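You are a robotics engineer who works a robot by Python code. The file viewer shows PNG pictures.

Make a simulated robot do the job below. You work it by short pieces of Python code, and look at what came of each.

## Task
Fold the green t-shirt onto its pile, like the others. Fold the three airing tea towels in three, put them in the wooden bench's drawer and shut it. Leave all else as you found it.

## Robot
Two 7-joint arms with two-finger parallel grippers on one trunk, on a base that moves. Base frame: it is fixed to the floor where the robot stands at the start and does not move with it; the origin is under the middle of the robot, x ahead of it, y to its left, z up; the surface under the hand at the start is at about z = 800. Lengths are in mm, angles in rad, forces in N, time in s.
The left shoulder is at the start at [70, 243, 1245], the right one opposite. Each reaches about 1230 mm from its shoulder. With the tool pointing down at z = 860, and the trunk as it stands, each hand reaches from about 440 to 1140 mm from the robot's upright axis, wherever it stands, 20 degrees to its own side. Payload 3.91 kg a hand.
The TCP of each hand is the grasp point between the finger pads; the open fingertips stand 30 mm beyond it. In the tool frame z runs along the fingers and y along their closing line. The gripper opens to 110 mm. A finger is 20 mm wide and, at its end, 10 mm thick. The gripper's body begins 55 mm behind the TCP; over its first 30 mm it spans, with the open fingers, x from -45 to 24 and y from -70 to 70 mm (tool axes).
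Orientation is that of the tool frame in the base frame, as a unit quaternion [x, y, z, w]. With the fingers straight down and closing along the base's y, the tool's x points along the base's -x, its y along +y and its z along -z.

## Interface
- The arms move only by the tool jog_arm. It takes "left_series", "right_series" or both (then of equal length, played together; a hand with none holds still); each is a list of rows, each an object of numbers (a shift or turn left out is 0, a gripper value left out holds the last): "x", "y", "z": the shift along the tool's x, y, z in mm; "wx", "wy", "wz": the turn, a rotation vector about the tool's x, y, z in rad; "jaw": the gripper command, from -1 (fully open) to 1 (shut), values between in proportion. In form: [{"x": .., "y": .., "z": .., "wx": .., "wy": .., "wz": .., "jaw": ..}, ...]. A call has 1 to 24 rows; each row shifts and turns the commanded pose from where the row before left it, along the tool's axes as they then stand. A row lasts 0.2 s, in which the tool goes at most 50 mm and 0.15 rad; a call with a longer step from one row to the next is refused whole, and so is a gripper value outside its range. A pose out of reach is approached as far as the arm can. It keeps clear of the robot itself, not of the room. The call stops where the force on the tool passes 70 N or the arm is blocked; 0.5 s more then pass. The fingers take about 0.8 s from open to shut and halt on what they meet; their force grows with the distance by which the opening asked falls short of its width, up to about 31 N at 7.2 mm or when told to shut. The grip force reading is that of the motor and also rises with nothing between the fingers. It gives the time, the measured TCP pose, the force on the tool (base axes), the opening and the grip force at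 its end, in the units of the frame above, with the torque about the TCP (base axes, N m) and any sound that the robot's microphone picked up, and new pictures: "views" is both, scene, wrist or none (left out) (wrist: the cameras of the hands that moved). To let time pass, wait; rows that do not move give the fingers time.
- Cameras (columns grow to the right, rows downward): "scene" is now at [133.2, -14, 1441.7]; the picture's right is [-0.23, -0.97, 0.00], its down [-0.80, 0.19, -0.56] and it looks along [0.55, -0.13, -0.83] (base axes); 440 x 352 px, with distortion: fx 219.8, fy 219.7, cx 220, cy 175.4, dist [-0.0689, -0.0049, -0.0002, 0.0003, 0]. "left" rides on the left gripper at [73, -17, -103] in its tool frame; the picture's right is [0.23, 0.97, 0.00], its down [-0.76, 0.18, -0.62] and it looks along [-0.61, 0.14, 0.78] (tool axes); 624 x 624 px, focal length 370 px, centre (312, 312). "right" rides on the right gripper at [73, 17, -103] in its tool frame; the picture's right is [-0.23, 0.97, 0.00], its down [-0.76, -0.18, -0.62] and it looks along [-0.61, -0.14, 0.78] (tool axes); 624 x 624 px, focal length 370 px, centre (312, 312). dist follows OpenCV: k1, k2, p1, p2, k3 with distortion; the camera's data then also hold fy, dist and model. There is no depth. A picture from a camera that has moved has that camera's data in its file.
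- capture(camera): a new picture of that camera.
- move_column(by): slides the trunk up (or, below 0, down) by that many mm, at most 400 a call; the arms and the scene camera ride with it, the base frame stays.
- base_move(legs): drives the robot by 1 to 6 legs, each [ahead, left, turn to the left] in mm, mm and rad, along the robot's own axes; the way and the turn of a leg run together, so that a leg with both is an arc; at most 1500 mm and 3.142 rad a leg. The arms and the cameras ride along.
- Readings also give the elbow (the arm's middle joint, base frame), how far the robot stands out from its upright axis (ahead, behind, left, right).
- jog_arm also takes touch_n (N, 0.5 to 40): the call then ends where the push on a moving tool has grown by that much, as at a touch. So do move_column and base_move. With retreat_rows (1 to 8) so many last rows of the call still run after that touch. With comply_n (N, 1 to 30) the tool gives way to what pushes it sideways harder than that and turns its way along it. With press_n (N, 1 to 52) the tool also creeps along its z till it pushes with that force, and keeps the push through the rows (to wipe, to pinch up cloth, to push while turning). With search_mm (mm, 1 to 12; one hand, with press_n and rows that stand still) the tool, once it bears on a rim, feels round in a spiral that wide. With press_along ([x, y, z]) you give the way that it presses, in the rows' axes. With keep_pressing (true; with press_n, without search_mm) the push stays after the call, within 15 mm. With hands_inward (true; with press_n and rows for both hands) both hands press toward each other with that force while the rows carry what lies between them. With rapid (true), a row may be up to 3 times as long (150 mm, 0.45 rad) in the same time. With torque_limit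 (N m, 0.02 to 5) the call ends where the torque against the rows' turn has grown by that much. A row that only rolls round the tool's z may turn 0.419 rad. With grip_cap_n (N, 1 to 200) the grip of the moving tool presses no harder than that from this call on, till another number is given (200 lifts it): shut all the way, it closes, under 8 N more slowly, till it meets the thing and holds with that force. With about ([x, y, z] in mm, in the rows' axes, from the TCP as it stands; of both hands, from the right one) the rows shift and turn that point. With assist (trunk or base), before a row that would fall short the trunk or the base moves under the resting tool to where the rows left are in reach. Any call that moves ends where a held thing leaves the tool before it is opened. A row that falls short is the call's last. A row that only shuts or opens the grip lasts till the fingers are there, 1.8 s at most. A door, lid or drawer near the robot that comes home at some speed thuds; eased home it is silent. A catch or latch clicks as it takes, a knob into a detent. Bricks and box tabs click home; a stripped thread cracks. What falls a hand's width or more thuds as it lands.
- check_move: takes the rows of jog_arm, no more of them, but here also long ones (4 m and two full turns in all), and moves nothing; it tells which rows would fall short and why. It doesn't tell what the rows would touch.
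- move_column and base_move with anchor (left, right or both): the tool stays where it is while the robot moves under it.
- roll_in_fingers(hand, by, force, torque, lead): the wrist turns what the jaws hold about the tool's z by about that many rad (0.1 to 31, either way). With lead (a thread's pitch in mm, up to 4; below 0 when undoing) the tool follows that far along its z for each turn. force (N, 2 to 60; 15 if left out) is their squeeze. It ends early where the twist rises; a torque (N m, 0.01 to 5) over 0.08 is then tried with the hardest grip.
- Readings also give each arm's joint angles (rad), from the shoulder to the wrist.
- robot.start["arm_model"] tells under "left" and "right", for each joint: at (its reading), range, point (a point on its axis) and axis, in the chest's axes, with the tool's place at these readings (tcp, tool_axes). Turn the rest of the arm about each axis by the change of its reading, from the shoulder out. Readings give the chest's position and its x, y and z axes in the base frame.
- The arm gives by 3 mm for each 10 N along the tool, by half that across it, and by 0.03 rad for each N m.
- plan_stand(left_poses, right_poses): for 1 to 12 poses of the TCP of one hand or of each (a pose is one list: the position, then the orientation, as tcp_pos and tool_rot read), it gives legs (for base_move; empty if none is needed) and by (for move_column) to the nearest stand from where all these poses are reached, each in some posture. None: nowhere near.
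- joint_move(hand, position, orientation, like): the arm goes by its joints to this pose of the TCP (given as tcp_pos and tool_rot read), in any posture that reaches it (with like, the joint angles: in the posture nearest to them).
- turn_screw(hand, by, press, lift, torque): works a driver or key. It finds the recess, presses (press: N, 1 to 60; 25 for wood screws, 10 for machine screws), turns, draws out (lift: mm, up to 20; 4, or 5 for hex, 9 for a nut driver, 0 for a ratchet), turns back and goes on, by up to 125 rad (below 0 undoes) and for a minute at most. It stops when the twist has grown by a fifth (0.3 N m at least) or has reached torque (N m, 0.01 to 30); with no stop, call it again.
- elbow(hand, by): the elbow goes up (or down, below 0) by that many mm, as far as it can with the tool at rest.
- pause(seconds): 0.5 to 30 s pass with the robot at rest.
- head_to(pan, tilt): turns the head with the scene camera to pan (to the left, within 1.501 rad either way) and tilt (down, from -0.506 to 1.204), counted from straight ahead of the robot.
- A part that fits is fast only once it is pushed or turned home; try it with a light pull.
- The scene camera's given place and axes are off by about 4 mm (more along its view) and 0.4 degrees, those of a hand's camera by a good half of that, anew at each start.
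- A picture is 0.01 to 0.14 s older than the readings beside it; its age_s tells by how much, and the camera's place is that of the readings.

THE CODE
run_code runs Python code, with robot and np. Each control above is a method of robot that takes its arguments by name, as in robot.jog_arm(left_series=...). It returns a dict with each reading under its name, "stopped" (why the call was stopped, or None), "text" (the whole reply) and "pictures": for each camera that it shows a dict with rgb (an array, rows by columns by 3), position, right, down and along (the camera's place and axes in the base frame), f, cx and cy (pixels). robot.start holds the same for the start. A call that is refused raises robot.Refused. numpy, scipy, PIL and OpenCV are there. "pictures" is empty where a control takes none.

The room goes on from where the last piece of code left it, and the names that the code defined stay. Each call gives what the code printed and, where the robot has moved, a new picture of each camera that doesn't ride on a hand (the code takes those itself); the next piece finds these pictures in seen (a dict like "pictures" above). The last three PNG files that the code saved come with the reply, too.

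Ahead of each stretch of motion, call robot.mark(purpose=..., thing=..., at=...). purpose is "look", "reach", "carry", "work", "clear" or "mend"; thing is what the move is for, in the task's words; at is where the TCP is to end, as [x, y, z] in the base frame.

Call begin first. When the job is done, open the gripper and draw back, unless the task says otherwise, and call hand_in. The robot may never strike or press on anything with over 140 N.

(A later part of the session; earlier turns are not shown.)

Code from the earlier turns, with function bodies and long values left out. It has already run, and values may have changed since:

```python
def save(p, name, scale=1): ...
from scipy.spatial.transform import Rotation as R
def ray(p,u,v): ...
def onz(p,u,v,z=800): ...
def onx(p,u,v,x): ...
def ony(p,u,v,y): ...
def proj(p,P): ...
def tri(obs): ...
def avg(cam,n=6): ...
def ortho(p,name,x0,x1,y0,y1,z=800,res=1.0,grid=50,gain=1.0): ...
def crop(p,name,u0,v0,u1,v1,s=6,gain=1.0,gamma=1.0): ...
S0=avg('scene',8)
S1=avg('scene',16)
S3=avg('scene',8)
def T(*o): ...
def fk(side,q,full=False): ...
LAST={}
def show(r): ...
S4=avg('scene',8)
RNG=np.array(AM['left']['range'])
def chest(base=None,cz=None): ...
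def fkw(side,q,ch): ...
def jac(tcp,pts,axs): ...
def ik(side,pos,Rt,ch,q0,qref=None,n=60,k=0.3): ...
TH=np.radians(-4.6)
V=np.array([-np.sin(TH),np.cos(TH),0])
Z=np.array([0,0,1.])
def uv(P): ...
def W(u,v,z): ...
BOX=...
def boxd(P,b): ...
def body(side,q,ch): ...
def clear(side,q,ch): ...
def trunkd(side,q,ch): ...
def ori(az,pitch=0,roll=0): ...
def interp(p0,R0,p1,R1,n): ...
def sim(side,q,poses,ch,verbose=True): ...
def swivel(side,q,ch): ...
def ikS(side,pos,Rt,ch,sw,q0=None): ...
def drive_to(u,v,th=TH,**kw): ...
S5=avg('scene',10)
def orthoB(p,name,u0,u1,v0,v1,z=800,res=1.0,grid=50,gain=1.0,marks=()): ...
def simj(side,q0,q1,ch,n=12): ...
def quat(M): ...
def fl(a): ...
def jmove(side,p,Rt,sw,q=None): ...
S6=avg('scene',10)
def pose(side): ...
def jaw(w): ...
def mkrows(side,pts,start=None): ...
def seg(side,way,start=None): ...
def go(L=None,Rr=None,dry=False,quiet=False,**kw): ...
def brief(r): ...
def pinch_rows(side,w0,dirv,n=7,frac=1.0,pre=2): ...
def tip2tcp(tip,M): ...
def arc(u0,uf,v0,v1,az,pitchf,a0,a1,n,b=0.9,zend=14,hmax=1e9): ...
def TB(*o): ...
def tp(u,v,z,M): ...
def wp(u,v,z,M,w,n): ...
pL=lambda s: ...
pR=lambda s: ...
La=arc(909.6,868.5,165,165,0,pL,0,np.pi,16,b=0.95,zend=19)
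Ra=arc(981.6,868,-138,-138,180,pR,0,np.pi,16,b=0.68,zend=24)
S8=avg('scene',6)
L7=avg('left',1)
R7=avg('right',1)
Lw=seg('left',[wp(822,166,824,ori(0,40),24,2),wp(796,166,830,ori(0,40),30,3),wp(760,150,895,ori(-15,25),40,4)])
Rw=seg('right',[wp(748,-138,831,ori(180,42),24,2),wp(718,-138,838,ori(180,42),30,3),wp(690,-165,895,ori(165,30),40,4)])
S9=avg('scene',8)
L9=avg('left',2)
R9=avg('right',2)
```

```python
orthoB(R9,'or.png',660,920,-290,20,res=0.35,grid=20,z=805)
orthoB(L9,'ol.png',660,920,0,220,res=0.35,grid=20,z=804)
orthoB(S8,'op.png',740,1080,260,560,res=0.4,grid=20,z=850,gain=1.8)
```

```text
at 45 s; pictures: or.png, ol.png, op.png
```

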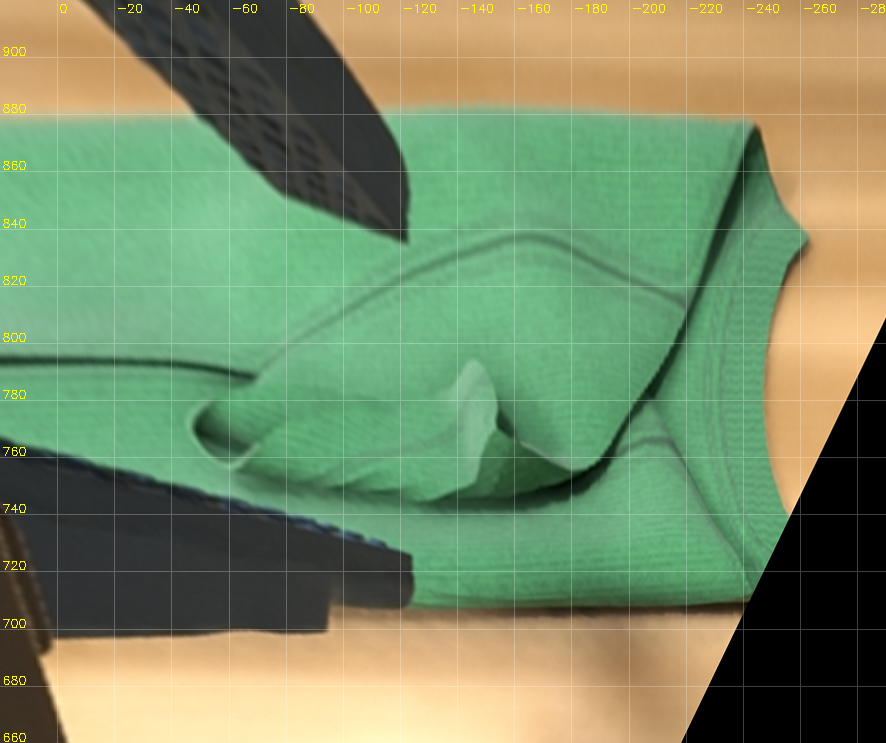

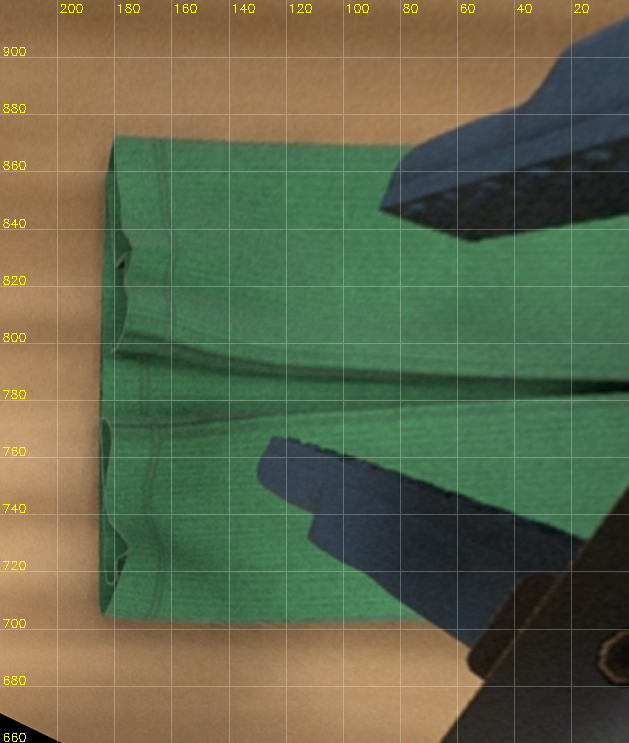

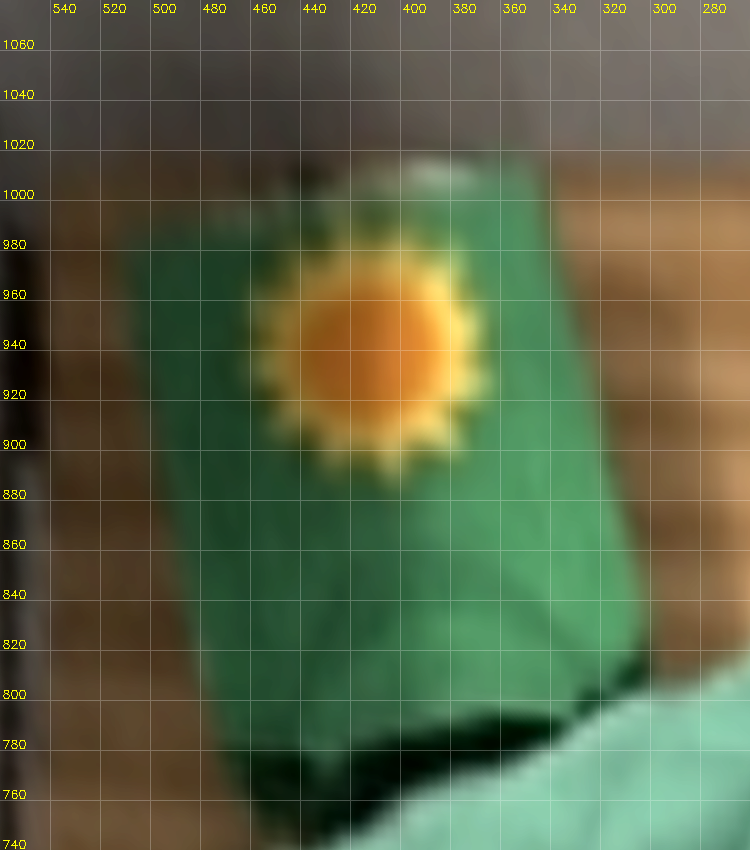

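```python
def orp(az,pitch=0,roll=0,yaw=0):
    """down; az of tool y; then lean about the closing line (pitch, tips to +u), then roll about u (tips to +v), then yaw about z"""
    return R.from_rotvec(np.radians(yaw)*Z).as_matrix()@ori(az,pitch,roll)
def sim2(qL,qR,way,ch,verbose=True):
    qL=np.array(qL,float);qR=np.array(qR,float); worst={}
    for (pl,Ml,pr,Mr) in way:
        tl,Rl,_,_=fkw('left',qL,ch); tr,Rr_,_,_=fkw('right',qR,ch)
        n=int(max(np.linalg.norm(pl-tl)/25,np.linalg.norm(pr-tr)/25,np.linalg.norm(R.from_matrix(Ml@Rl.T).as_rotvec())/0.08,np.linalg.norm(R.from_matrix(Mr@Rr_.T).as_rotvec())/0.08,1))+1
        mn={}
        for (a,A),(b,B) in zip(interp(tl,Rl,pl,Ml,n),interp(tr,Rr_,pr,Mr,n)):
            qL,e1=ik('left',a,A,ch,qL,n=8); qR,e2=ik('right',b,B,ch,qR,n=8)
            c={}
            for s,q in(('left',qL),('right',qR)):
                for k,v in clear(s,q,ch).items(): c[s[0]+'.'+k]=v
                c[s[0]+'.trunk']=trunkd(s,q,ch)
                c[s[0]+'.jm']=100*np.minimum(q-RNG[:,0],RNG[:,1]-q).min()
            P1,r1=body('left',qL,ch);P2,r2=body('right',qR,ch)
            c['arms']=(np.linalg.norm(P1[:,None]-P2[None],axis=-1)-r1[:,None]-r2[None]).min()
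            if max(e1,e2)>2e-3: c['ERR']=-1
            for k in c: mn[k]=min(mn.get(k,1e9),c[k]); worst[k]=min(worst.get(k,1e9),c[k])
        if verbose: print('L',np.round(uv(pl)),np.round(qL,2),'R',np.round(uv(pr)),np.round(qR,2),'\n     EL',np.round(uv(fkw('left',qL,ch)[2][3])),'ER',np.round(uv(fkw('right',qR,ch)[2][3])),{k:int(v) for k,v in mn.items() if v<(40 if not k.endswith('jm') else 20)})
    return qL,qR,worst
def both(l,r): return (tp(*l[:3],l[3]),l[3],tp(*r[:3],r[3]),r[3])
way=[both((862,-150,880,orp(-90,15)),(722,-217,880,orp(90,22))),
     both((862,-217,805,orp(-90,12)),(722,-217,805,orp(90,18))),
     both((862,-120,875,orp(-90,18,0)),(722,-120,875,orp(90,25,0))),
     both((862,0,880,orp(-90,18,-20)),(722,0,880,orp(90,25,-20))),
     both((858,110,830,orp(-90,12,-35)),(718,110,830,orp(90,18,-35))),
     both((858,150,880,orp(-90,15,-25)),(718,150,880,orp(90,20,-25))),
     both((858,-15,880,orp(-90,15,0)),(718,-15,880,orp(90,20,0))),
     both((858,-15,812,orp(-90,12,0)),(718,-15,812,orp(90,18,0)))]
for bu,bv,hd,cz in((0,170,0,1450),(80,170,0,1450),(80,150,-12,1430),(100,200,-15,1430)):
    b=W(bu,bv,0); ch=chest([b[0],b[1],TH+np.radians(hd)],cz); print('---',bu,bv,hd,cz)
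    sim2(LAST['left_joint angles'],LAST['right_joint angles'],way,ch)
```

```text
--- 0 170 0 1450
L [ 854. -150.  909.] [ 1.1  -0.22 -1.53  0.81  0.89 -1.24 -2.01] R [ 711. -217.  908.] [ 0.16 -0.06  0.33  1.86  0.02 -1.63 -0.33] 
     EL [ 534.  257. 1218.] ER [191. -54. 922.] {'l.towels': 0, 'l.trunk': 37, 'l.jm': 18}
L [ 856. -217.  834.] [ 1.03 -0.54 -1.51  0.22  0.95 -1.07 -2.25] R [ 713. -217.  834.] [ 0.15 -0.05  0.33  1.72  0.   -1.55 -0.33] 
     EL [ 454.  104. 1224.] ER [184. -56. 921.] {'l.towels': 9, 'l.trunk': -6, 'l.jm': -13, 'arms': 19, 'ERR': -1}
L [ 853. -120.  904.] [ 1.1  -0.14 -1.56  0.93  0.85 -1.23 -1.94] R [ 709. -120.  902.] [ 0.11 -0.17  0.23  1.9  -0.08 -1.55 -0.27] 
     EL [ 543.  298. 1212.] ER [165.   8. 923.] {'l.towels': 13, 'l.trunk': 11, 'l.jm': 1, 'r.trunk': -11, 'arms': 29}
L [853.  10. 907.] [ 1.02  0.21 -1.45  1.29  0.91 -0.98 -1.95] R [709.   9. 906.] [ 0.07 -0.24 -0.07  1.86 -0.57 -1.48 -0.13] 
     EL [ 529.  489. 1174.] ER [142.  59. 930.] {'l.towels': 13, 'r.trunk': -56, 'r.jm': 16}
L [852. 127. 854.] [ 0.9   0.4  -1.35  1.3   1.27 -0.76 -2.33] R [709. 126. 853.] [ 0.11 -0.32 -0.24  1.58 -0.94 -1.54  0.07] 
     EL [ 477.  587. 1140.] ER [161. 107. 947.] {'l.towels': 25, 'r.trunk': -60, 'r.jm': 7, 'arms': 29}
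L [850. 162. 906.] [ 0.99  0.47 -1.4   1.44  1.09 -0.9  -2.13] R [708. 162. 906.] [ 0.1  -0.39 -0.23  1.69 -0.84 -1.56  0.02] 
     EL [ 490.  622. 1181.] ER [157. 140. 960.] {'l.lid': 35, 'l.towels': 17, 'r.trunk': -61, 'r.jm': 1, 'arms': 29}
L [850. -15. 909.] [ 1.11  0.06 -1.56  1.16  0.91 -1.27 -1.95] R [708. -15. 908.] [ 0.12 -0.31  0.14  1.89 -0.27 -1.61 -0.23] 
     EL [ 556.  409. 1213.] ER [169.  87. 942.] {'l.towels': 2, 'r.trunk': -61, 'r.jm': 2, 'arms': 33}
L [852. -15. 841.] [ 1.06  0.01 -1.57  1.    0.94 -1.2  -2.02] R [709. -15. 841.] [ 0.1  -0.3   0.16  1.78 -0.25 -1.51 -0.21] 
     EL [ 541.  381. 1185.] ER [160.  79. 938.] {'l.towels': 16, 'r.trunk': -55, 'r.jm': 9}
--- 80 170 0 1450
L [ 854. -150.  909.] [ 1.07 -0.13 -1.57  1.09  0.84 -1.33 -1.83] R [ 711. -217.  908.] [ 0.03 -0.08  0.35  2.02  0.05 -1.65 -0.36] 
     EL [ 617.  304. 1198.] ER [199. -43. 911.] {'l.lid': 22, 'l.towels': 0, 'r.trunk': 28}
L [ 856. -217.  834.] [ 1.   -0.35 -1.58  0.68  0.87 -1.2  -1.97] R [ 713. -217.  834.] [ 0.01 -0.08  0.35  1.88  0.03 -1.57 -0.36] 
     EL [ 566.  190. 1184.] ER [191. -44. 911.] {'l.towels': 9, 'l.trunk': 12, 'l.jm': 4, 'r.trunk': 28}
L [ 853. -120.  904.] [ 1.07 -0.07 -1.6   1.18  0.79 -1.32 -1.78] R [ 709. -120.  902.] [-0.03 -0.19  0.23  2.06 -0.06 -1.56 -0.3 ] 
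     EL [ 622.  339. 1195.] ER [171.  21. 917.] {'l.towels': 13, 'l.trunk': 23, 'l.jm': 12, 'r.trunk': -35}
L [853.  10. 907.] [ 0.99  0.28 -1.49  1.5   0.8  -1.03 -1.78] R [709.   9. 906.] [-0.08 -0.27 -0.09  2.01 -0.6  -1.47 -0.16] 
     EL [ 595.  525. 1164.] ER [142.  75. 929.] {'l.lid': 21, 'l.towels': 13, 'r.trunk': -58, 'r.jm': 12}
L [852. 127. 854.] [ 0.89  0.49 -1.44  1.51  1.14 -0.71 -2.11] R [709. 126. 853.] [-0.06 -0.35 -0.26  1.74 -1.   -1.52  0.04] 
     EL [ 538.  634. 1146.] ER [157. 124. 946.] {'l.lid': -9, 'l.towels': 25, 'r.trunk': -60, 'r.jm': 4}
L [850. 162. 906.] [ 0.97  0.55 -1.47  1.64  0.98 -0.9  -1.94] R [708. 162. 906.] [-0.06 -0.42 -0.27  1.84 -0.9  -1.54 -0.01] 
     EL [ 549.  662. 1183.] ER [154. 158. 961.] {'l.lid': -13, 'l.towels': 17, 'r.trunk': -61, 'r.jm': -2}
L [850. -15. 909.] [ 1.09  0.13 -1.6   1.38  0.86 -1.33 -1.79] R [708. -15. 908.] [-0.02 -0.35  0.13  2.05 -0.27 -1.62 -0.27] 
     EL [ 629.  445. 1201.] ER [175. 107. 940.] {'l.lid': 6, 'l.towels': 2, 'r.trunk': -61, 'r.jm': -1}
L [852. -15. 841.] [ 1.03  0.09 -1.62  1.25  0.87 -1.26 -1.85] R [709. -15. 841.] [-0.04 -0.34  0.15  1.94 -0.26 -1.52 -0.26] 
     EL [ 614.  425. 1173.] ER [164. 100. 937.] {'l.towels': 16, 'r.trunk': -60, 'r.jm': 5}
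--- 80 150 -12 1430
L [ 854. -150.  909.] [ 1.09  0.17 -1.51  1.34  0.85 -1.4  -1.71] R [ 711. -217.  908.] [ 0.1  -0.16  0.13  1.96 -0.05 -1.67 -0.37] 
     EL [ 678.  329. 1182.] ER [203. -39. 903.] {'l.lid': 29, 'l.towels': 0, 'r.shelf': 34, 'r.trunk': -16}
L [ 856. -217.  834.] [ 1.03 -0.   -1.52  1.04  0.87 -1.29 -1.79] R [ 713. -217.  834.] [ 0.08 -0.15  0.13  1.83 -0.06 -1.59 -0.36] 
     EL [ 646.  238. 1156.] ER [193. -42. 900.] {'l.towels': 9, 'r.trunk': -17}
L [ 853. -120.  904.] [ 1.08  0.23 -1.53  1.42  0.79 -1.38 -1.67] R [ 709. -120.  902.] [ 0.02 -0.26  0.01  1.99 -0.15 -1.58 -0.3 ] 
     EL [ 679.  360. 1181.] ER [174.  23. 909.] {'l.towels': 13, 'r.trunk': -56, 'r.jm': 14}
L [853.  10. 907.] [ 0.97  0.56 -1.43  1.69  0.79 -1.05 -1.67] R [709.   9. 906.] [-0.05 -0.31 -0.31  1.92 -0.64 -1.49 -0.15] 
     EL [ 639.  542. 1166.] ER [146.  68. 918.] {'l.lid': 2, 'l.towels': 13, 'r.trunk': -60, 'r.jm': 9}
L [852. 127. 854.] [ 0.86  0.78 -1.41  1.68  1.1  -0.65 -1.97] R [709. 126. 853.] [-0.03 -0.39 -0.48  1.64 -1.01 -1.56  0.05] 
     EL [ 580.  652. 1169.] ER [162. 110. 936.] {'l.lid': -28, 'l.towels': 25, 'r.trunk': -61, 'r.jm': 1}
L [850. 162. 906.] [ 0.93  0.84 -1.41  1.8   0.96 -0.86 -1.84] R [708. 162. 906.] [-0.05 -0.46 -0.49  1.74 -0.91 -1.57  0.  ] 
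     EL [ 584.  677. 1204.] ER [158. 145. 952.] {'l.lid': -19, 'l.towels': 17, 'r.trunk': -62, 'r.jm': -5}
L [850. -15. 909.] [ 1.08  0.42 -1.53  1.58  0.85 -1.38 -1.7 ] R [708. -15. 908.] [-0.01 -0.41 -0.09  1.96 -0.35 -1.62 -0.27] 
     EL [ 676.  462. 1192.] ER [175. 104. 935.] {'l.lid': 9, 'l.towels': 2, 'r.trunk': -61, 'r.jm': -4}
L [852. -15. 841.] [ 1.02  0.39 -1.55  1.47  0.87 -1.3  -1.75] R [709. -15. 841.] [-0.03 -0.39 -0.07  1.86 -0.33 -1.53 -0.25] 
     EL [ 664.  447. 1164.] ER [164.  95. 930.] {'l.towels': 15, 'r.trunk': -61, 'r.jm': 0}
--- 100 200 -15 1430
L [ 854. -150.  909.] [ 1.08  0.15 -1.5   1.32  0.84 -1.42 -1.66] R [ 711. -217.  908.] [ 0.11 -0.13  0.14  1.94  0.01 -1.68 -0.41] 
     EL [ 703.  335. 1179.] ER [214. -16. 901.] {'l.lid': 4, 'l.towels': 0, 'r.trunk': 3}
L [ 856. -217.  834.] [ 1.03 -0.03 -1.51  1.    0.86 -1.3  -1.76] R [ 713. -217.  834.] [ 0.09 -0.12  0.14  1.82 -0.01 -1.6  -0.41] 
     EL [ 664.  245. 1155.] ER [204. -18. 899.] {'l.towels': 8, 'r.trunk': 2}
L [ 853. -120.  904.] [ 1.07  0.21 -1.53  1.4   0.78 -1.41 -1.62] R [ 709. -120.  902.] [ 0.03 -0.22  0.03  1.99 -0.09 -1.6  -0.35] 
     EL [ 706.  367. 1177.] ER [185.  49. 904.] {'l.towels': 13, 'r.trunk': -55, 'r.jm': 17}
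L [853.  10. 907.] [ 0.96  0.55 -1.43  1.71  0.74 -1.08 -1.58] R [709.   9. 906.] [-0.06 -0.27 -0.3   1.96 -0.58 -1.49 -0.21] 
     EL [ 678.  554. 1160.] ER [149.  98. 912.] {'l.lid': -4, 'l.towels': 13, 'r.trunk': -58, 'r.jm': 12}
L [852. 127. 854.] [ 0.84  0.78 -1.41  1.72  0.97 -0.67 -1.81] R [709. 126. 853.] [-0.06 -0.35 -0.49  1.71 -0.97 -1.54 -0.01] 
     EL [ 622.  675. 1163.] ER [156. 141. 927.] {'l.lid': -40, 'l.towels': 25, 'r.trunk': -60, 'r.jm': 5}
L [850. 162. 906.] [ 0.91  0.83 -1.41  1.85  0.88 -0.89 -1.72] R [708. 162. 906.] [-0.09 -0.42 -0.5   1.81 -0.88 -1.56 -0.06] 
     EL [ 628.  698. 1197.] ER [156. 177. 943.] {'l.lid': -26, 'l.towels': 17, 'r.trunk': -61, 'r.jm': -1}
L [850. -15. 909.] [ 1.07  0.4  -1.52  1.59  0.84 -1.41 -1.63] R [708. -15. 908.] [-0.01 -0.38 -0.08  1.99 -0.29 -1.65 -0.32] 
     EL [ 710.  471. 1187.] ER [186. 134. 928.] {'l.lid': 0, 'l.towels': 2, 'r.trunk': -61, 'r.jm': -1}
L [852. -15. 841.] [ 1.01  0.37 -1.54  1.47  0.85 -1.33 -1.68] R [709. -15. 841.] [-0.03 -0.36 -0.06  1.88 -0.28 -1.55 -0.31] 
     EL [ 696.  458. 1158.] ER [174. 126. 924.] {'l.towels': 13, 'r.trunk': -60, 'r.jm': 3}
at 45 s; pictures: none, as the robot has not moved
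```

```python
import itertools,time
def score1(side,q,poses,ch,step=45):
    q=np.array(q,float); mn={}
    for (p,M) in poses:
        t,Rc,_,_=fkw(side,q,ch)
        n=int(max(np.linalg.norm(p-t)/step,np.linalg.norm(R.from_matrix(M@Rc.T).as_rotvec())/0.15,1))+1
        for a,A in interp(t,Rc,p,M,n):
            q,e=ik(side,a,A,ch,q,n=5)
            c=clear(side,q,ch); c.pop('bench');c.pop('drawer'); c['towels']+=25; c['trunk']=trunkd(side,q,ch)-20
            c['jm']=200*np.minimum(q-RNG[:,0],RNG[:,1]-q).min()
            if e>3e-3: c['ERR']=-200
            for k in c: mn[k]=min(mn.get(k,1e9),c[k])
    k=min(mn,key=mn.get); return mn[k],k,q
wayL=[(w[0],w[1]) for w in way[1:]]; wayR=[(w[2],w[3]) for w in way[1:]]
t0=time.time(); res=[]
for bu,bv,hd,cz in itertools.product((0,60),(150,220),(0,-10),(1400,1460)):
    b=W(bu,bv,0); ch=chest([b[0],b[1],TH+np.radians(hd)],cz)
    bl=max(((score1('left',ikS('left',*wayL[0],ch,sw,q0=[0.9,0.1,-1,1,0.8,-1.3,-2]),wayL,ch)[:2],sw) for sw in(30,45,60)))
    br=max(((score1('right',ikS('right',*wayR[0],ch,sw),wayR,ch)[:2],sw) for sw in(20,30,40)))
    print(bu,bv,hd,cz,int(bl[0][0]),bl[0][1],bl[1],'|',int(br[0][0]),br[0][1],br[1])
print(time.time()-t0)
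```

```text
0 150 0 1400 -10 trunk 60 | 10 trunk 20
0 150 0 1460 -236 jm 45 | 5 shelf 30
0 150 -10 1400 21 lid 60 | -4 trunk 20
0 150 -10 1460 15 trunk 60 | 1 shelf 30
0 220 0 1400 -242 jm 60 | 22 trunk 20
0 220 0 1460 -226 jm 60 | 33 trunk 30
0 220 -10 1400 -1 lid 60 | 21 jm 30
0 220 -10 1460 -200 ERR 60 | 20 trunk 30
60 150 0 1400 1 trunk 60 | 3 trunk 20
60 150 0 1460 -9 trunk 60 | 5 shelf 30
60 150 -10 1400 21 trunk 45 | -9 trunk 20
60 150 -10 1460 14 trunk 45 | -1 shelf 30
60 220 0 1400 -24 trunk 60 | 16 trunk 20
60 220 0 1460 -231 jm 60 | 30 trunk 30
60 220 -10 1400 3 trunk 45 | 13 jm 30
60 220 -10 1460 -5 trunk 45 | 21 trunk 30
4.908151149749756
at 45 s; pictures: none, as the robot has not moved
```

```python
crop(S6,'c6.png',40,110,180,250,s=7,gain=1.8)
crop(S4,'c4.png',210,70,360,180,s=7,gain=1.6)
crop(S1,'c1.png',10,180,150,300,s=7,gain=1.8)
```

```text
at 45 s; pictures: c6.png, c4.png, c1.png
```

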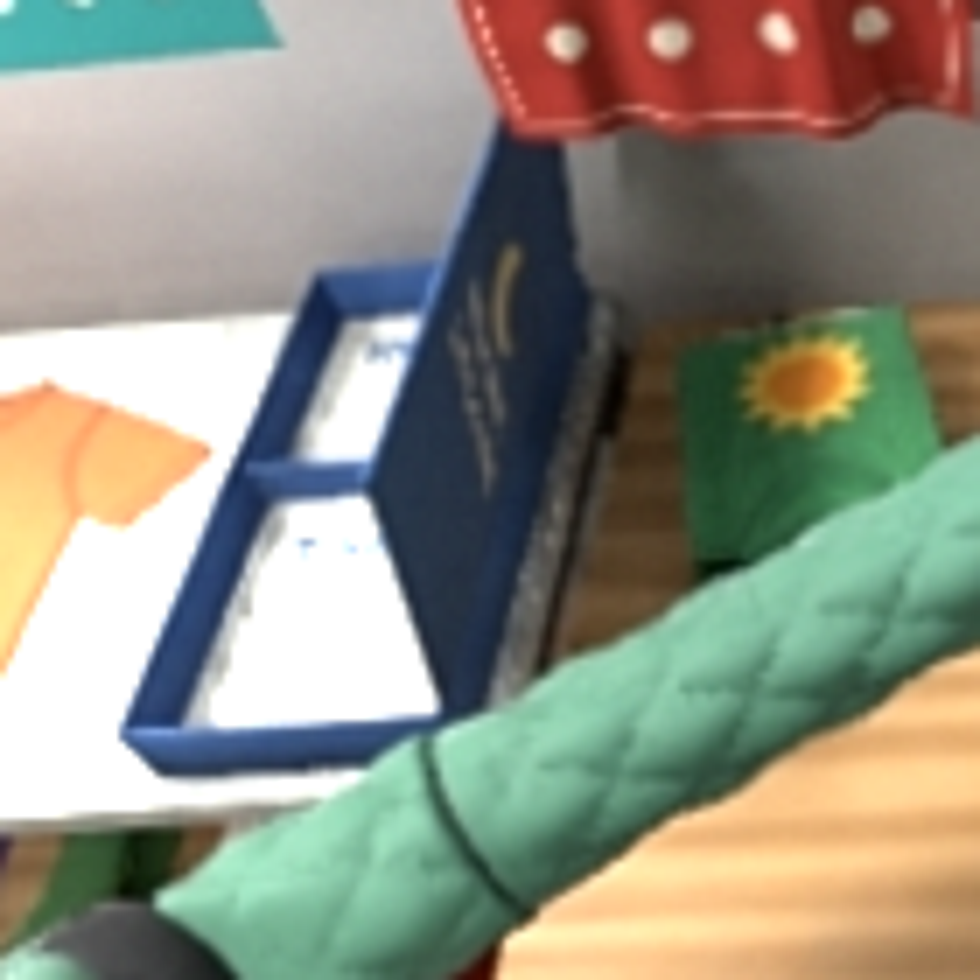

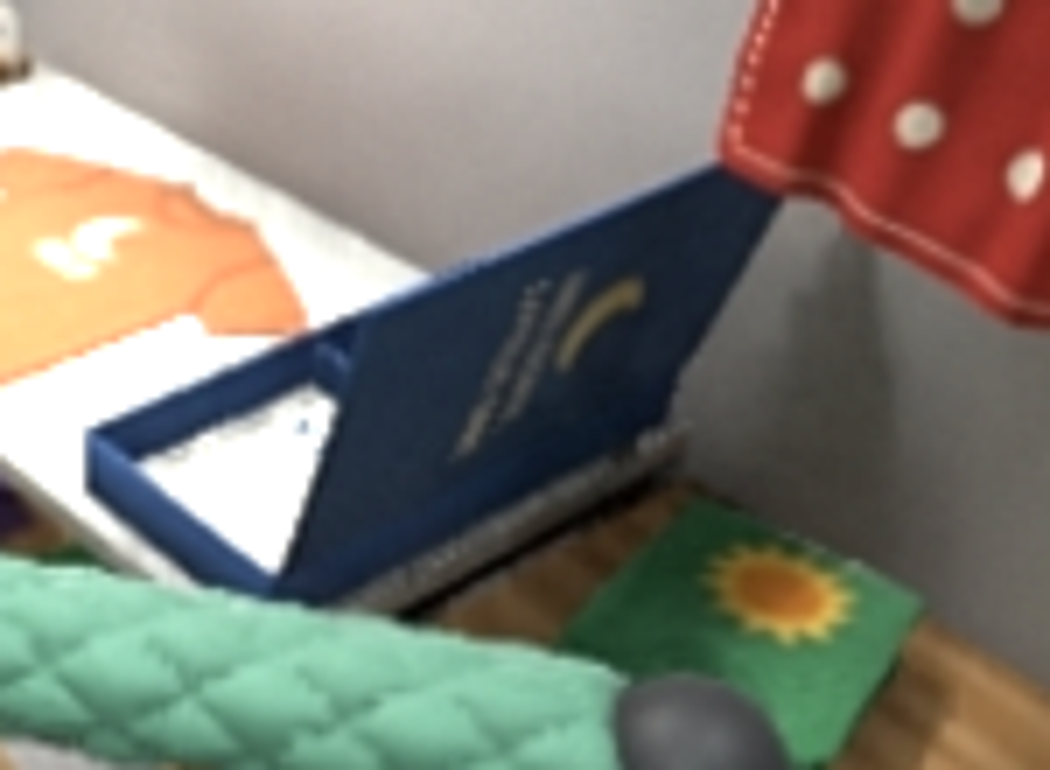

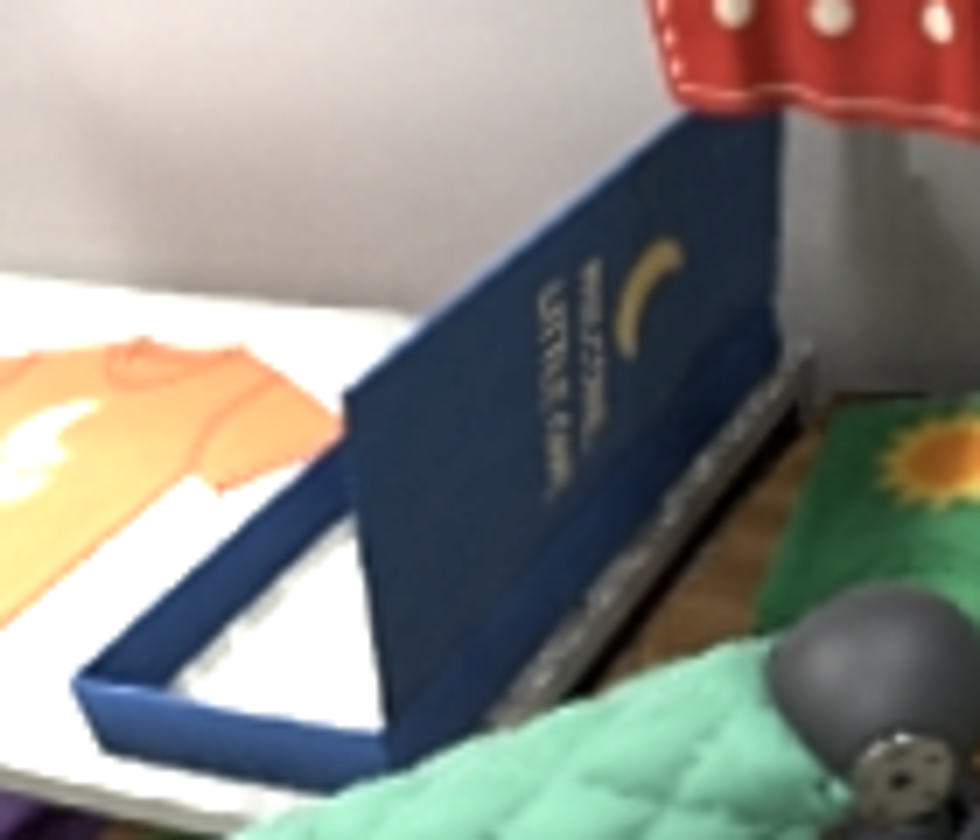

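```python
def TP(*o):
    X,e=tri(o); return np.round(uv(X)), np.abs(e).max()
print('lid top near',TP((S6,40+370/7,110+492/7),(S4,210+370/7,70+316/7),(S1,10+347/7,180+398/7)))
print('hinge near',TP((S6,40+443/7,110+717/7),(S4,210+280/7,70+582/7),(S1,10+387/7,180+733/7)))
print('box left near',TP((S6,40+123/7,110+731/7),(S4,210+88/7,70+430/7),(S1,10+74/7,180+680/7)))
print('pile FR',TP((S6,40+902/7,110+308/7),(S4,210+926/7,70+601/7),(S0,331/3,294/3),(S1,493/3,709/3)))
print('pile FL',TP((S6,40+680/7,110+350/7),(S4,210+698/7,70+497/7),(S1,10+838/7,180+412/7)))
print('sun',TP((S6,40+805/7,110+383/7),(S4,210+780/7,70+593/7),(S0,277/3,331/3),(S1,437/3,737/3)))
print('hem far (ref 951,184,802)',TP((S0,446/3,338/3),(S1,586/3,771/3),(S3,1101/3,548/3),(S5,601/3,502/3)))
```

```text
lid top near (array([ 645.,  542., 1095.]), np.float64(0.6))
hinge near (array([652., 592., 883.]), np.float64(0.9))
box left near (array([656., 794., 881.]), np.float64(0.8))
pile FR (array([989., 340., 868.]), np.float64(0.8))
pile FL (array([982., 510., 848.]), np.float64(0.7))
sun (array([921., 406., 865.]), np.float64(1.0))
hem far (ref 951,184,802) (array([929., 185., 812.]), np.float64(0.9))
at 45 s; pictures: none, as the robot has not moved
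```

```python
BOX['lid']=((635,1065),(538,610),(990,1102)); BOX['lid2']=((640,1065),(562,800),(800,990))
def pk(cu,cv,z,ang,pitch,half=68,leanL=15,leanR=20):
    """packet frame: a at angle ang (deg from u); returns both hands' TCP poses for tip centre (cu,cv,z)"""
    a=np.radians(ang); l=np.array([-np.sin(a),np.cos(a)]); Rz=R.from_rotvec(a*Z).as_matrix()
    Rp=R.from_rotvec(-np.radians(pitch)*V).as_matrix()
    Ml=Rz@Rp@ori(0,0,leanL); Mr=Rz@Rp@ori(180,0,leanR)
    return both((cu+half*l[0],cv+half*l[1],z,Ml),(cu-half*l[0],cv-half*l[1],z,Mr))
carry=[pk(788,-20,812,-90,0),pk(775,40,880,-75,5),pk(735,170,990,-40,25),pk(740,330,1055,0,42),pk(795,376,1045,12,45),pk(885,395,955,12,45),pk(976,414,868,12,32)]
cL=[(w[0],w[1]) for w in carry]; cR=[(w[2],w[3]) for w in carry]
for bu,bv,hd,cz in itertools.product((60,110),(220,280,340),(0,-10),(1430,)):
    b=W(bu,bv,0); ch=chest([b[0],b[1],TH+np.radians(hd)],cz)
    bl=max(((score1('left',ikS('left',*cL[0],ch,sw,q0=[0.9,0.1,-1,1,0.8,-1.3,-2]),cL,ch)[:2],sw) for sw in(10,20,30,40,50)))
    br=max(((score1('right',ikS('right',*cR[0],ch,sw),cR,ch)[:2],sw) for sw in(20,30,40,50)))
    print(bu,bv,hd,cz,int(bl[0][0]),bl[0][1],bl[1],'|',int(br[0][0]),br[0][1],br[1])
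```

```text
60 220 0 1430 5 trunk 30 | 24 towels 30
60 220 -10 1430 16 lid 30 | 24 towels 20
60 280 0 1430 -7 trunk 30 | 24 towels 40
60 280 -10 1430 4 trunk 20 | 24 towels 20
60 340 0 1430 -20 trunk 30 | 24 towels 50
60 340 -10 1430 -5 trunk 20 | 24 towels 20
110 220 0 1430 8 trunk 30 | 24 towels 30
110 220 -10 1430 16 lid 20 | 24 towels 30
110 280 0 1430 -6 lid 30 | 24 towels 40
110 280 -10 1430 5 trunk 20 | 24 towels 20
110 340 0 1430 -26 lid 30 | 24 towels 50
110 340 -10 1430 -6 trunk 20 | 24 towels 20
at 45 s; pictures: none, as the robot has not moved
```

```python
fold=[both((862,-217,805,orp(-90,12)),(722,-217,805,orp(90,18))),
     both((862,-120,875,orp(-90,18,0)),(722,-120,875,orp(90,25,0))),
     both((862,0,880,orp(-90,18,-20)),(722,0,880,orp(90,25,-20))),
     both((858,110,830,orp(-90,12,-32)),(718,110,830,orp(90,18,-32))),
     both((858,145,860,orp(-90,15,-25)),(718,145,860,orp(90,20,-25)))]
fL=[(w[0],w[1]) for w in fold]; fR=[(w[2],w[3]) for w in fold]
for bu,bv,hd,cz in itertools.product((40,90),(190,220),(-8,-14),(1420,1450)):
    b=W(bu,bv,0); ch=chest([b[0],b[1],TH+np.radians(hd)],cz); out=[]
    for side,path,sws,q0 in(('left',fL,(35,40,45,50,55),[0.9,0.1,-1,1,0.8,-1.3,-2]),('right',fR,(22,26,30,34),None),('left',cL,(20,25,30,35),[0.9,0.1,-1,1,0.8,-1.3,-2])):
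        x=max(((score1(side,ikS(side,*path[0],ch,sw,q0=q0),path,ch)[:2],sw) for sw in sws)); out.append((int(x[0][0]),x[0][1],x[1]))
    print(bu,bv,hd,cz,out)
```

```text
40 190 -8 1420 [(4, 'trunk', 50), (24, 'jm', 30), (16, 'lid', 25)]
40 190 -8 1450 [(0, 'lid', 55), (21, 'trunk', 30), (16, 'lid', 25)]
40 190 -14 1420 [(15, 'trunk', 40), (15, 'trunk', 30), (16, 'lid', 20)]
40 190 -14 1450 [(14, 'lid', 45), (12, 'trunk', 30), (16, 'lid', 20)]
40 220 -8 1420 [(-5, 'trunk', 50), (28, 'jm', 30), (16, 'lid', 25)]
40 220 -8 1450 [(-11, 'trunk', 55), (32, 'trunk', 34), (16, 'lid', 30)]
40 220 -14 1420 [(8, 'trunk', 40), (25, 'trunk', 34), (16, 'lid', 20)]
40 220 -14 1450 [(6, 'lid', 45), (24, 'trunk', 34), (16, 'lid', 20)]
90 190 -8 1420 [(0, 'trunk', 40), (19, 'jm', 30), (16, 'lid', 20)]
90 190 -8 1450 [(1, 'trunk', 45), (22, 'trunk', 30), (16, 'lid', 20)]
90 190 -14 1420 [(12, 'trunk', 35), (17, 'trunk', 30), (15, 'jm', 30)]
90 190 -14 1450 [(9, 'trunk', 35), (13, 'trunk', 30), (16, 'lid', 20)]
90 220 -8 1420 [(-6, 'trunk', 40), (24, 'trunk', 26), (16, 'lid', 25)]
90 220 -8 1450 [(-7, 'trunk', 45), (32, 'jm', 34), (16, 'lid', 25)]
90 220 -14 1420 [(5, 'trunk', 35), (23, 'trunk', 30), (16, 'lid', 20)]
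90 220 -14 1450 [(2, 'trunk', 35), (27, 'trunk', 34), (16, 'lid', 20)]
at 45 s; pictures: none, as the robot has not moved
```

```python
b=W(40,195,0); ch=chest([b[0],b[1],TH+np.radians(-14)],1450)
for s in('left','right'): print(s,{k:int(v) for k,v in clear(s,LAST[s+'_joint angles'],ch).items() if v<100}, uv(fkw(s,LAST[s+'_joint angles'],ch)[0]))
ML,MR=orp(-90,12),orp(90,18)
pL0,pR0=tp(862,-217,865,ML),tp(722,-217,865,MR)
qL=ikS('left',pL0,ML,ch,43,q0=[0.9,0.1,-1,1,0.8,-1.3,-2]); qR=ikS('right',pR0,MR,ch,30)
print(qL,qR)
simj('right',LAST['right_joint angles'],qR,ch,6); simj('left',LAST['left_joint angles'],qL,ch,8)
_=sim2(qL,qR,fold,ch)
```

```text
left {'lid': 12, 'lid2': 89} [762.71   0.42 920.47]
right {'shelf': 50} [ 616.87 -289.78  920.58]
[ 0.89 -0.13 -1.04  0.89  0.5  -1.44 -2.04] [ 0.26  0.39 -0.35  1.76  0.41 -1.55  0.16]
[ 617. -290.  921.] E [  40. -225.  934.] {'shelf': 50}
[ 641. -271.  914.] E [  66. -237.  939.] {'shelf': 62}
[ 662. -254.  909.] E [  91. -249.  944.] {'shelf': 58}
[ 681. -239.  903.] E [ 115. -260.  952.] {'shelf': 46}
[ 698. -227.  898.] E [ 139. -272.  960.] {'shelf': 35}
[ 713. -217.  894.] E [ 163. -283.  970.] {'shelf': 23}
[763.   0. 920.] E [ 574.  511. 1108.] {'lid': 12, 'lid2': 89}
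[793. -33. 918.] E [ 579.  468. 1105.] {'lid': 35, 'towels': 76}
[819. -65. 916.] E [ 581.  424. 1103.] {'lid': 70, 'towels': 50}
[839. -97. 913.] E [ 581.  381. 1104.] {'towels': 29, 'trunk': 84}
[ 853. -128.  910.] E [ 579.  338. 1108.] {'towels': 14, 'trunk': 73}
[ 860. -158.  906.] E [ 573.  295. 1113.] {'towels': 5, 'trunk': 62}
[ 862. -188.  901.] E [ 566.  253. 1121.] {'towels': 1, 'trunk': 51}
[ 856. -217.  894.] E [ 555.  212. 1131.] {'towels': 3, 'trunk': 40}
L [ 856. -217.  834.] [ 0.87 -0.17 -1.05  0.75  0.48 -1.33 -2.07] R [ 713. -217.  834.] [ 0.24  0.37 -0.37  1.67  0.39 -1.44  0.14] 
     EL [ 541.  194. 1126.] ER [ 152. -273.  963.] {'l.towels': 21, 'l.trunk': 33, 'r.shelf': 26}
L [ 853. -120.  904.] [ 0.81  0.09 -1.06  1.23  0.44 -1.5  -1.98] R [ 709. -120.  902.] [ 0.21  0.3  -0.43  1.85  0.27 -1.49  0.25] 
     EL [ 563.  328. 1092.] ER [ 152. -234.  948.] {'l.towels': 13}
L [853.  10. 907.] [ 0.63  0.36 -0.9   1.54  0.59 -1.24 -2.02] R [709.   9. 906.] [ 0.28  0.18 -0.72  1.82 -0.17 -1.66  0.36] 
     EL [ 520.  494. 1049.] ER [ 202. -172.  943.] {'l.towels': 13}
L [852. 126. 855.] [ 0.5   0.53 -0.78  1.56  0.91 -1.02 -2.25] R [709. 125. 854.] [ 0.33  0.01 -0.89  1.57 -0.38 -1.81  0.43] 
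     EL [ 471.  596. 1043.] ER [248. -81. 947.] {'l.lid': 32, 'l.towels': 24, 'r.jm': 19, 'arms': 26}
L [850. 157. 886.] [ 0.51  0.59 -0.8   1.65  0.8  -1.12 -2.15] R [708. 157. 886.] [ 0.32 -0.03 -0.86  1.64 -0.33 -1.79  0.44] 
     EL [ 477.  622. 1060.] ER [245. -63. 945.] {'l.lid': 19, 'l.towels': 34, 'r.trunk': 33, 'arms': 26}
at 45 s; pictures: none, as the robot has not moved
```

```python
robot.mark(purpose='reach',thing='green t-shirt, shoulders',at=fl(pR0))
drive_to(30,195,TH+np.radians(-14))
ch=chest()
pL0,pR0=tp(860,-217,850,ML),tp(723,-217,860,MR)
qL=ikS('left',pL0,ML,ch,44,q0=[0.9,0.1,-1,1,0.8,-1.3,-2]); qR=ikS('right',pR0,MR,ch,29)
jmove('right',pR0,MR,None,q=qR)
robot.mark(purpose='reach',thing='green t-shirt, shoulders',at=fl(pL0))
jmove('left',pL0,ML,None,q=qL)
L9=avg('left',2); R9=avg('right',2)
orthoB(R9,'or.png',640,920,-330,-100,res=0.35,grid=20,z=805)
orthoB(L9,'ol.png',700,980,-330,-100,res=0.35,grid=20,z=805)
```

```text
leg [24.74703906912775, 31.663997544845483, -0.2436312408709453]
t 46.9 stopped None
  left tcp [747.0, -63.1, 921.2] rot [0.861, 0.46, 0.147, 0.158] F [0.5, 0.2, -0.3] open 40.0 gf 0.2
     q [0.806, 0.428, -1.278, 1.723, 0.475, -1.431, -0.632] elbow [602.1, 463.0, 1108.0]
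  right tcp [577.2, -339.1, 920.4] rot [-0.454, 0.852, -0.19, 0.182] F [-1.1, -0.4, 1.0] open 40.6 gf 0.1
     q [-0.01, 0.312, -0.045, 2.0, 0.248, -1.422, -1.136] elbow [9.0, -224.0, 935.0]
   {'trunk travel left (down, up)': [-896.0, 44.0], 'robot x, y, heading': [41.9, 193.4, -0.329], 'chest position': [53.0, 188.7, 1450.0]}
t 50.0 stopped None
  left tcp [746.7, -62.5, 921.6] rot [0.861, 0.46, 0.148, 0.159] F [0.7, 0.1, 0.1] open 40.0 gf 0.0
     q [0.806, 0.429, -1.278, 1.726, 0.473, -1.433, -0.63] elbow [601.0, 464.0, 1108.0]
  right tcp [694.1, -273.2, 888.4] rot [0.039, 0.987, -0.007, 0.156] F [-0.5, -0.4, 0.5] open 40.6 gf 0.0
     q [0.281, 0.368, -0.358, 1.726, 0.398, -1.531, 0.15] elbow [138.0, -287.0, 971.0]
   {'trunk travel left (down, up)': [-896.0, 44.0], 'robot x, y, heading': [41.8, 193.5, -0.329], 'chest position': [54.1, 188.5, 1450.4]}
t 52.8 stopped None
  left tcp [834.4, -284.5, 879.0] rot [0.994, -0.039, 0.103, 0.003] F [0.3, 0.1, -0.1] open 40.0 gf 0.1
     q [0.901, -0.131, -1.045, 0.843, 0.504, -1.401, -2.056] elbow [560.0, 166.0, 1135.0]
  right tcp [693.9, -273.6, 888.2] rot [0.039, 0.987, -0.007, 0.156] F [-0.3, -0.6, 0.4] open 40.6 gf 0.2
     q [0.281, 0.367, -0.36, 1.73, 0.396, -1.534, 0.154] elbow [138.0, -287.0, 970.0]
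   {'trunk travel left (down, up)': [-896.0, 44.0], 'robot x, y, heading': [41.8, 193.5, -0.329], 'chest position': [54.3, 185.2, 1449.6]}
at 53 s; pictures: scene, or.png, ol.png
```

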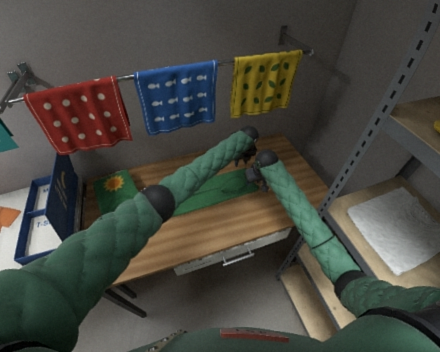

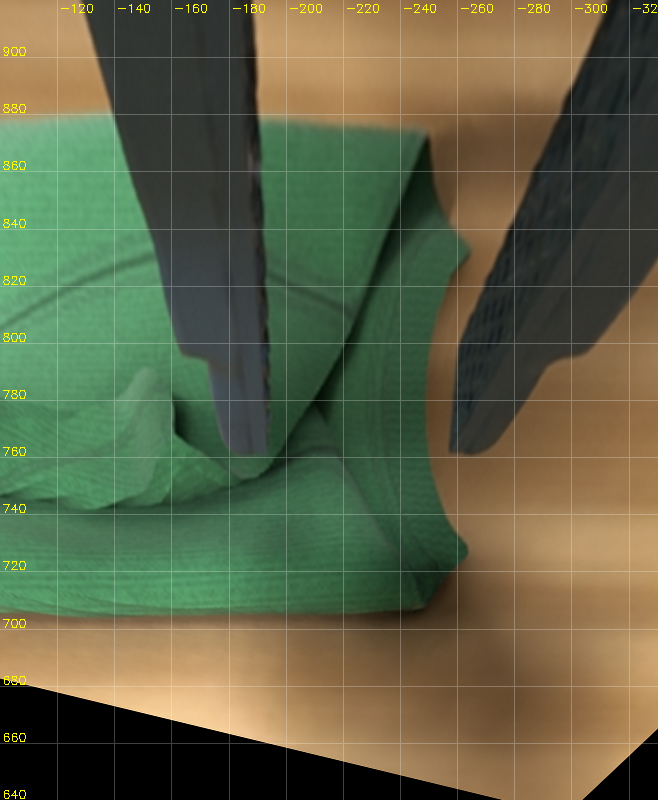

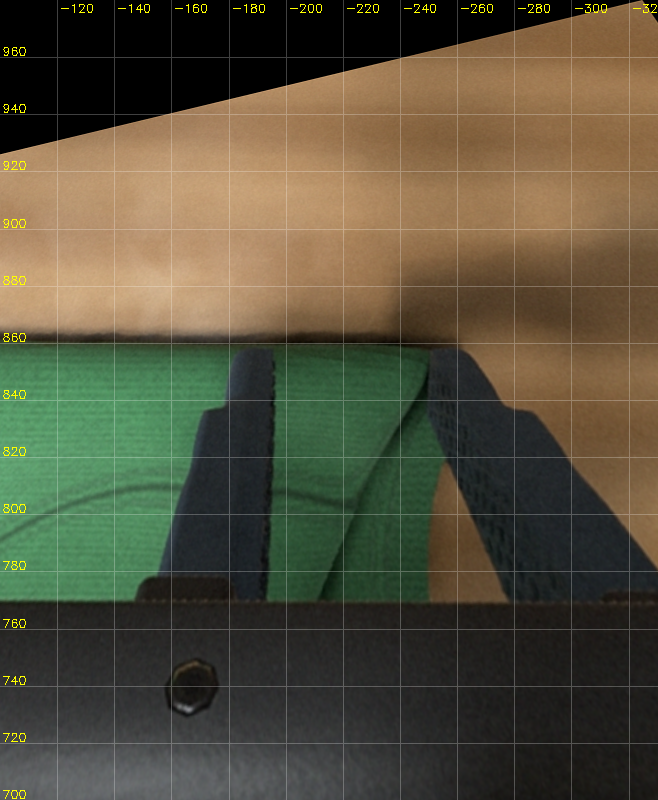

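```python
robot.mark(purpose='work',thing='green t-shirt, pinch shoulders',at=fl(tp(853,-198,806,ML)))
go(seg('left',[wp(851,-216,825,ML,42,2),wp(851,-216,812,ML,42,2)]),seg('right',[wp(722,-216,827,MR,42,2),wp(722,-216,813,MR,42,2)]))
r=robot.jog_arm(left_series=pinch_rows('left',42,V,n=8,frac=0.9,pre=5),right_series=pinch_rows('right',42,V,n=8,frac=0.9,pre=5),press_n=8); LAST.update(r); brief(r)
def tips(): return [np.round(uv(pose(s)[0]+30*pose(s)[1][:,2]),1) for s in('left','right')]
print(tips())
L7=avg('left',1); R7=avg('right',1); save(L7,'l7.png',1.3); save(R7,'r7.png',1.3)
```

```text
t 54.3 stopped None
  left [ 844.4 -215.8  841.1] F [ 0.2 -0.2  0.2] open 41.9 gf 0.1 E [ 533.  205. 1124.] q [ 0.87 -0.14 -1.06  0.8   0.48 -1.34 -2.05]
  right [ 712.7 -215.9  841.4] F [-0.5 -0.4  0.8] open 40.6 gf 0.1 E [ 153. -267.  965.] q [ 0.26  0.36 -0.37  1.66  0.38 -1.45  0.14]
   {"left joints allow a turn about the tool's z of": [1.047, -2.443], "right joints allow a turn about the tool's z of": [1.745, -3.142]}
t 57.5 stopped None
  left [ 846.2 -198.3  835. ] F [ 0.1 -2.3  7.2] open 5.1 gf 4.7 E [ 534.  224. 1115.] q [ 0.86 -0.11 -1.06  0.84  0.49 -1.34 -2.06]
  right [ 715.7 -198.   835.8] F [ 0.5 -2.6  8.6] open 6.4 gf 10.4 E [ 156. -256.  961.] q [ 0.26  0.34 -0.39  1.65  0.36 -1.44  0.15]
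   {'left_mean force': [-0.39, -2.34, 7.28], 'right_mean force': [0.38, -2.74, 8.85], "left joints allow a turn about the tool's z of": [1.047, -2.618], "right joints allow a turn about the tool's z of": [1.745, -3.142]}
[array([ 852.6, -198.4,  805.7]), array([ 725.1, -198. ,  807.3])]
at 58 s; pictures: scene, l7.png, r7.png
```

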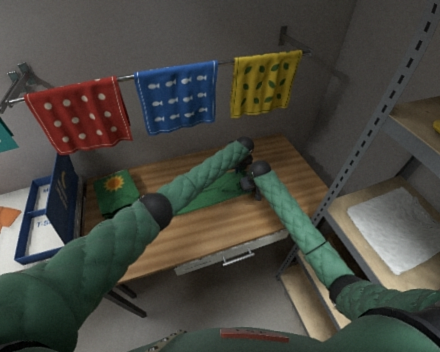

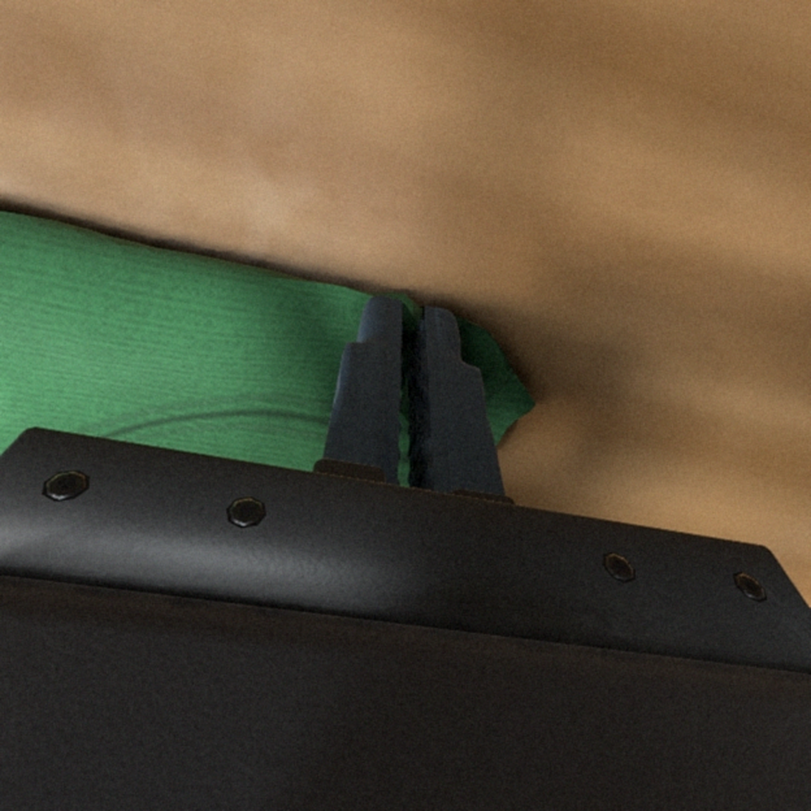

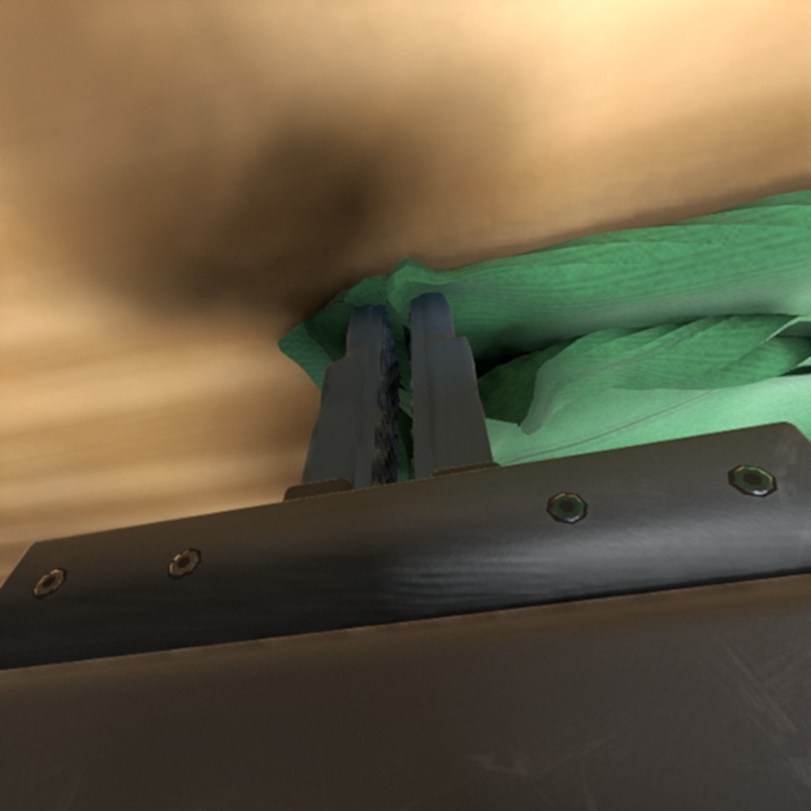

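```python
def smooth(keys,n):
    """keys: rows of numbers; Catmull-like resample to n rows, even in the first three columns' path length"""
    from scipy.interpolate import PchipInterpolator
    K=np.array(keys,float); s=np.r_[0,np.cumsum(np.linalg.norm(np.diff(K[:,:3],axis=0),axis=1)+1e-3)]
    return PchipInterpolator(s,K)(np.linspace(0,s[-1],n+1)[1:])
keys=[(0,-198,806,0,0),(0,-186,850,5,0),(0,-150,895,11,0),(0,-90,922,13,-6),(0,-30,924,13,-14),(0,30,903,10,-22),(0,72,868,5,-28)]
K=smooth(keys,16)
La=[(tp(852.6-2*i/15,k[1],k[2],orp(-90,12+k[3],k[4])),orp(-90,12+k[3],k[4]),None) for i,k in enumerate(K)]
Ra=[(tp(725-3*i/15,k[1],k[2]+1.5,orp(90,18+k[3],k[4])),orp(90,18+k[3],k[4]),None) for i,k in enumerate(K)]
_=sim2(LAST['left_joint angles'],LAST['right_joint angles'],[(La[i][0],La[i][1],Ra[i][0],Ra[i][1]) for i in(3,7,11,15)],chest())
print(robot.check_move(left_series=mkrows('left',La),right_series=mkrows('right',Ra))['text'])
```

```text
L [ 841. -162.  912.] [ 0.85  0.02 -1.09  1.16  0.39 -1.47 -1.94] R [ 710. -162.  913.] [ 0.23  0.33 -0.38  1.83  0.31 -1.43  0.21] 
     EL [ 552.  292. 1104.] ER [ 140. -252.  955.] {'l.towels': 27, 'arms': 34}
L [839. -82. 949.] [ 0.78  0.21 -1.04  1.44  0.39 -1.45 -1.91] R [708. -83. 949.] [ 0.25  0.27 -0.5   1.92  0.1  -1.51  0.28] 
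     EL [ 552.  394. 1084.] ER [ 158. -218.  947.] {'l.towels': 25, 'arms': 33}
L [839.   9. 943.] [ 0.67  0.39 -0.94  1.62  0.49 -1.28 -1.92] R [708.   9. 943.] [ 0.29  0.18 -0.69  1.87 -0.16 -1.62  0.33] 
     EL [ 520.  502. 1062.] ER [ 191. -171.  944.] {'l.towels': 26, 'arms': 33}
L [842.  85. 893.] [ 0.57  0.51 -0.86  1.61  0.74 -1.07 -2.07] R [710.  85. 894.] [ 0.33  0.06 -0.83  1.68 -0.34 -1.74  0.38] 
     EL [ 484.  576. 1054.] ER [ 226. -111.  946.] {'l.towels': 26, 'arms': 26}
every row is in reach
at 58 s; pictures: scene
```

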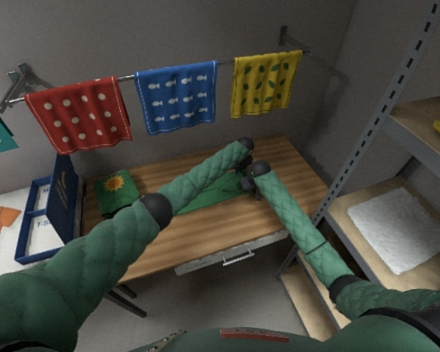

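```python
robot.mark(purpose='work',thing='green t-shirt, fold in half',at=fl(tp(850,108,830,orp(-90,12,-32))))
go(La,Ra); print(tips())
S9=avg('scene',8);L9=avg('left',2); R9=avg('right',2); save(L9,'l7.png',1.3); save(R9,'r7.png',1.3); orthoB(S9,'o8.png',550,1100,-350,600,gain=1.5,res=0.8)
```

```text
t 61.9 stopped None
  left [841.9  86.8 889.9] F [ 0.5 -0.1 -0.3] open 3.2 gf 31.4 E [ 486.  579. 1055.] q [ 0.57  0.51 -0.87  1.61  0.73 -1.06 -2.06]
  right [711.9  86.8 890.7] F [-0.7 -1.2  0.9] open 4.2 gf 31.4 E [ 223. -104.  944.] q [ 0.32  0.05 -0.81  1.68 -0.35 -1.73  0.37]
   {"left joints allow a turn about the tool's z of": [2.443, -1.92], "right joints allow a turn about the tool's z of": [0.873, -2.967]}
[array([850.7,  73.5, 864.5]), array([723.6,  73.8, 866.3])]
at 62 s; pictures: scene, l7.png, r7.png, o8.png
```

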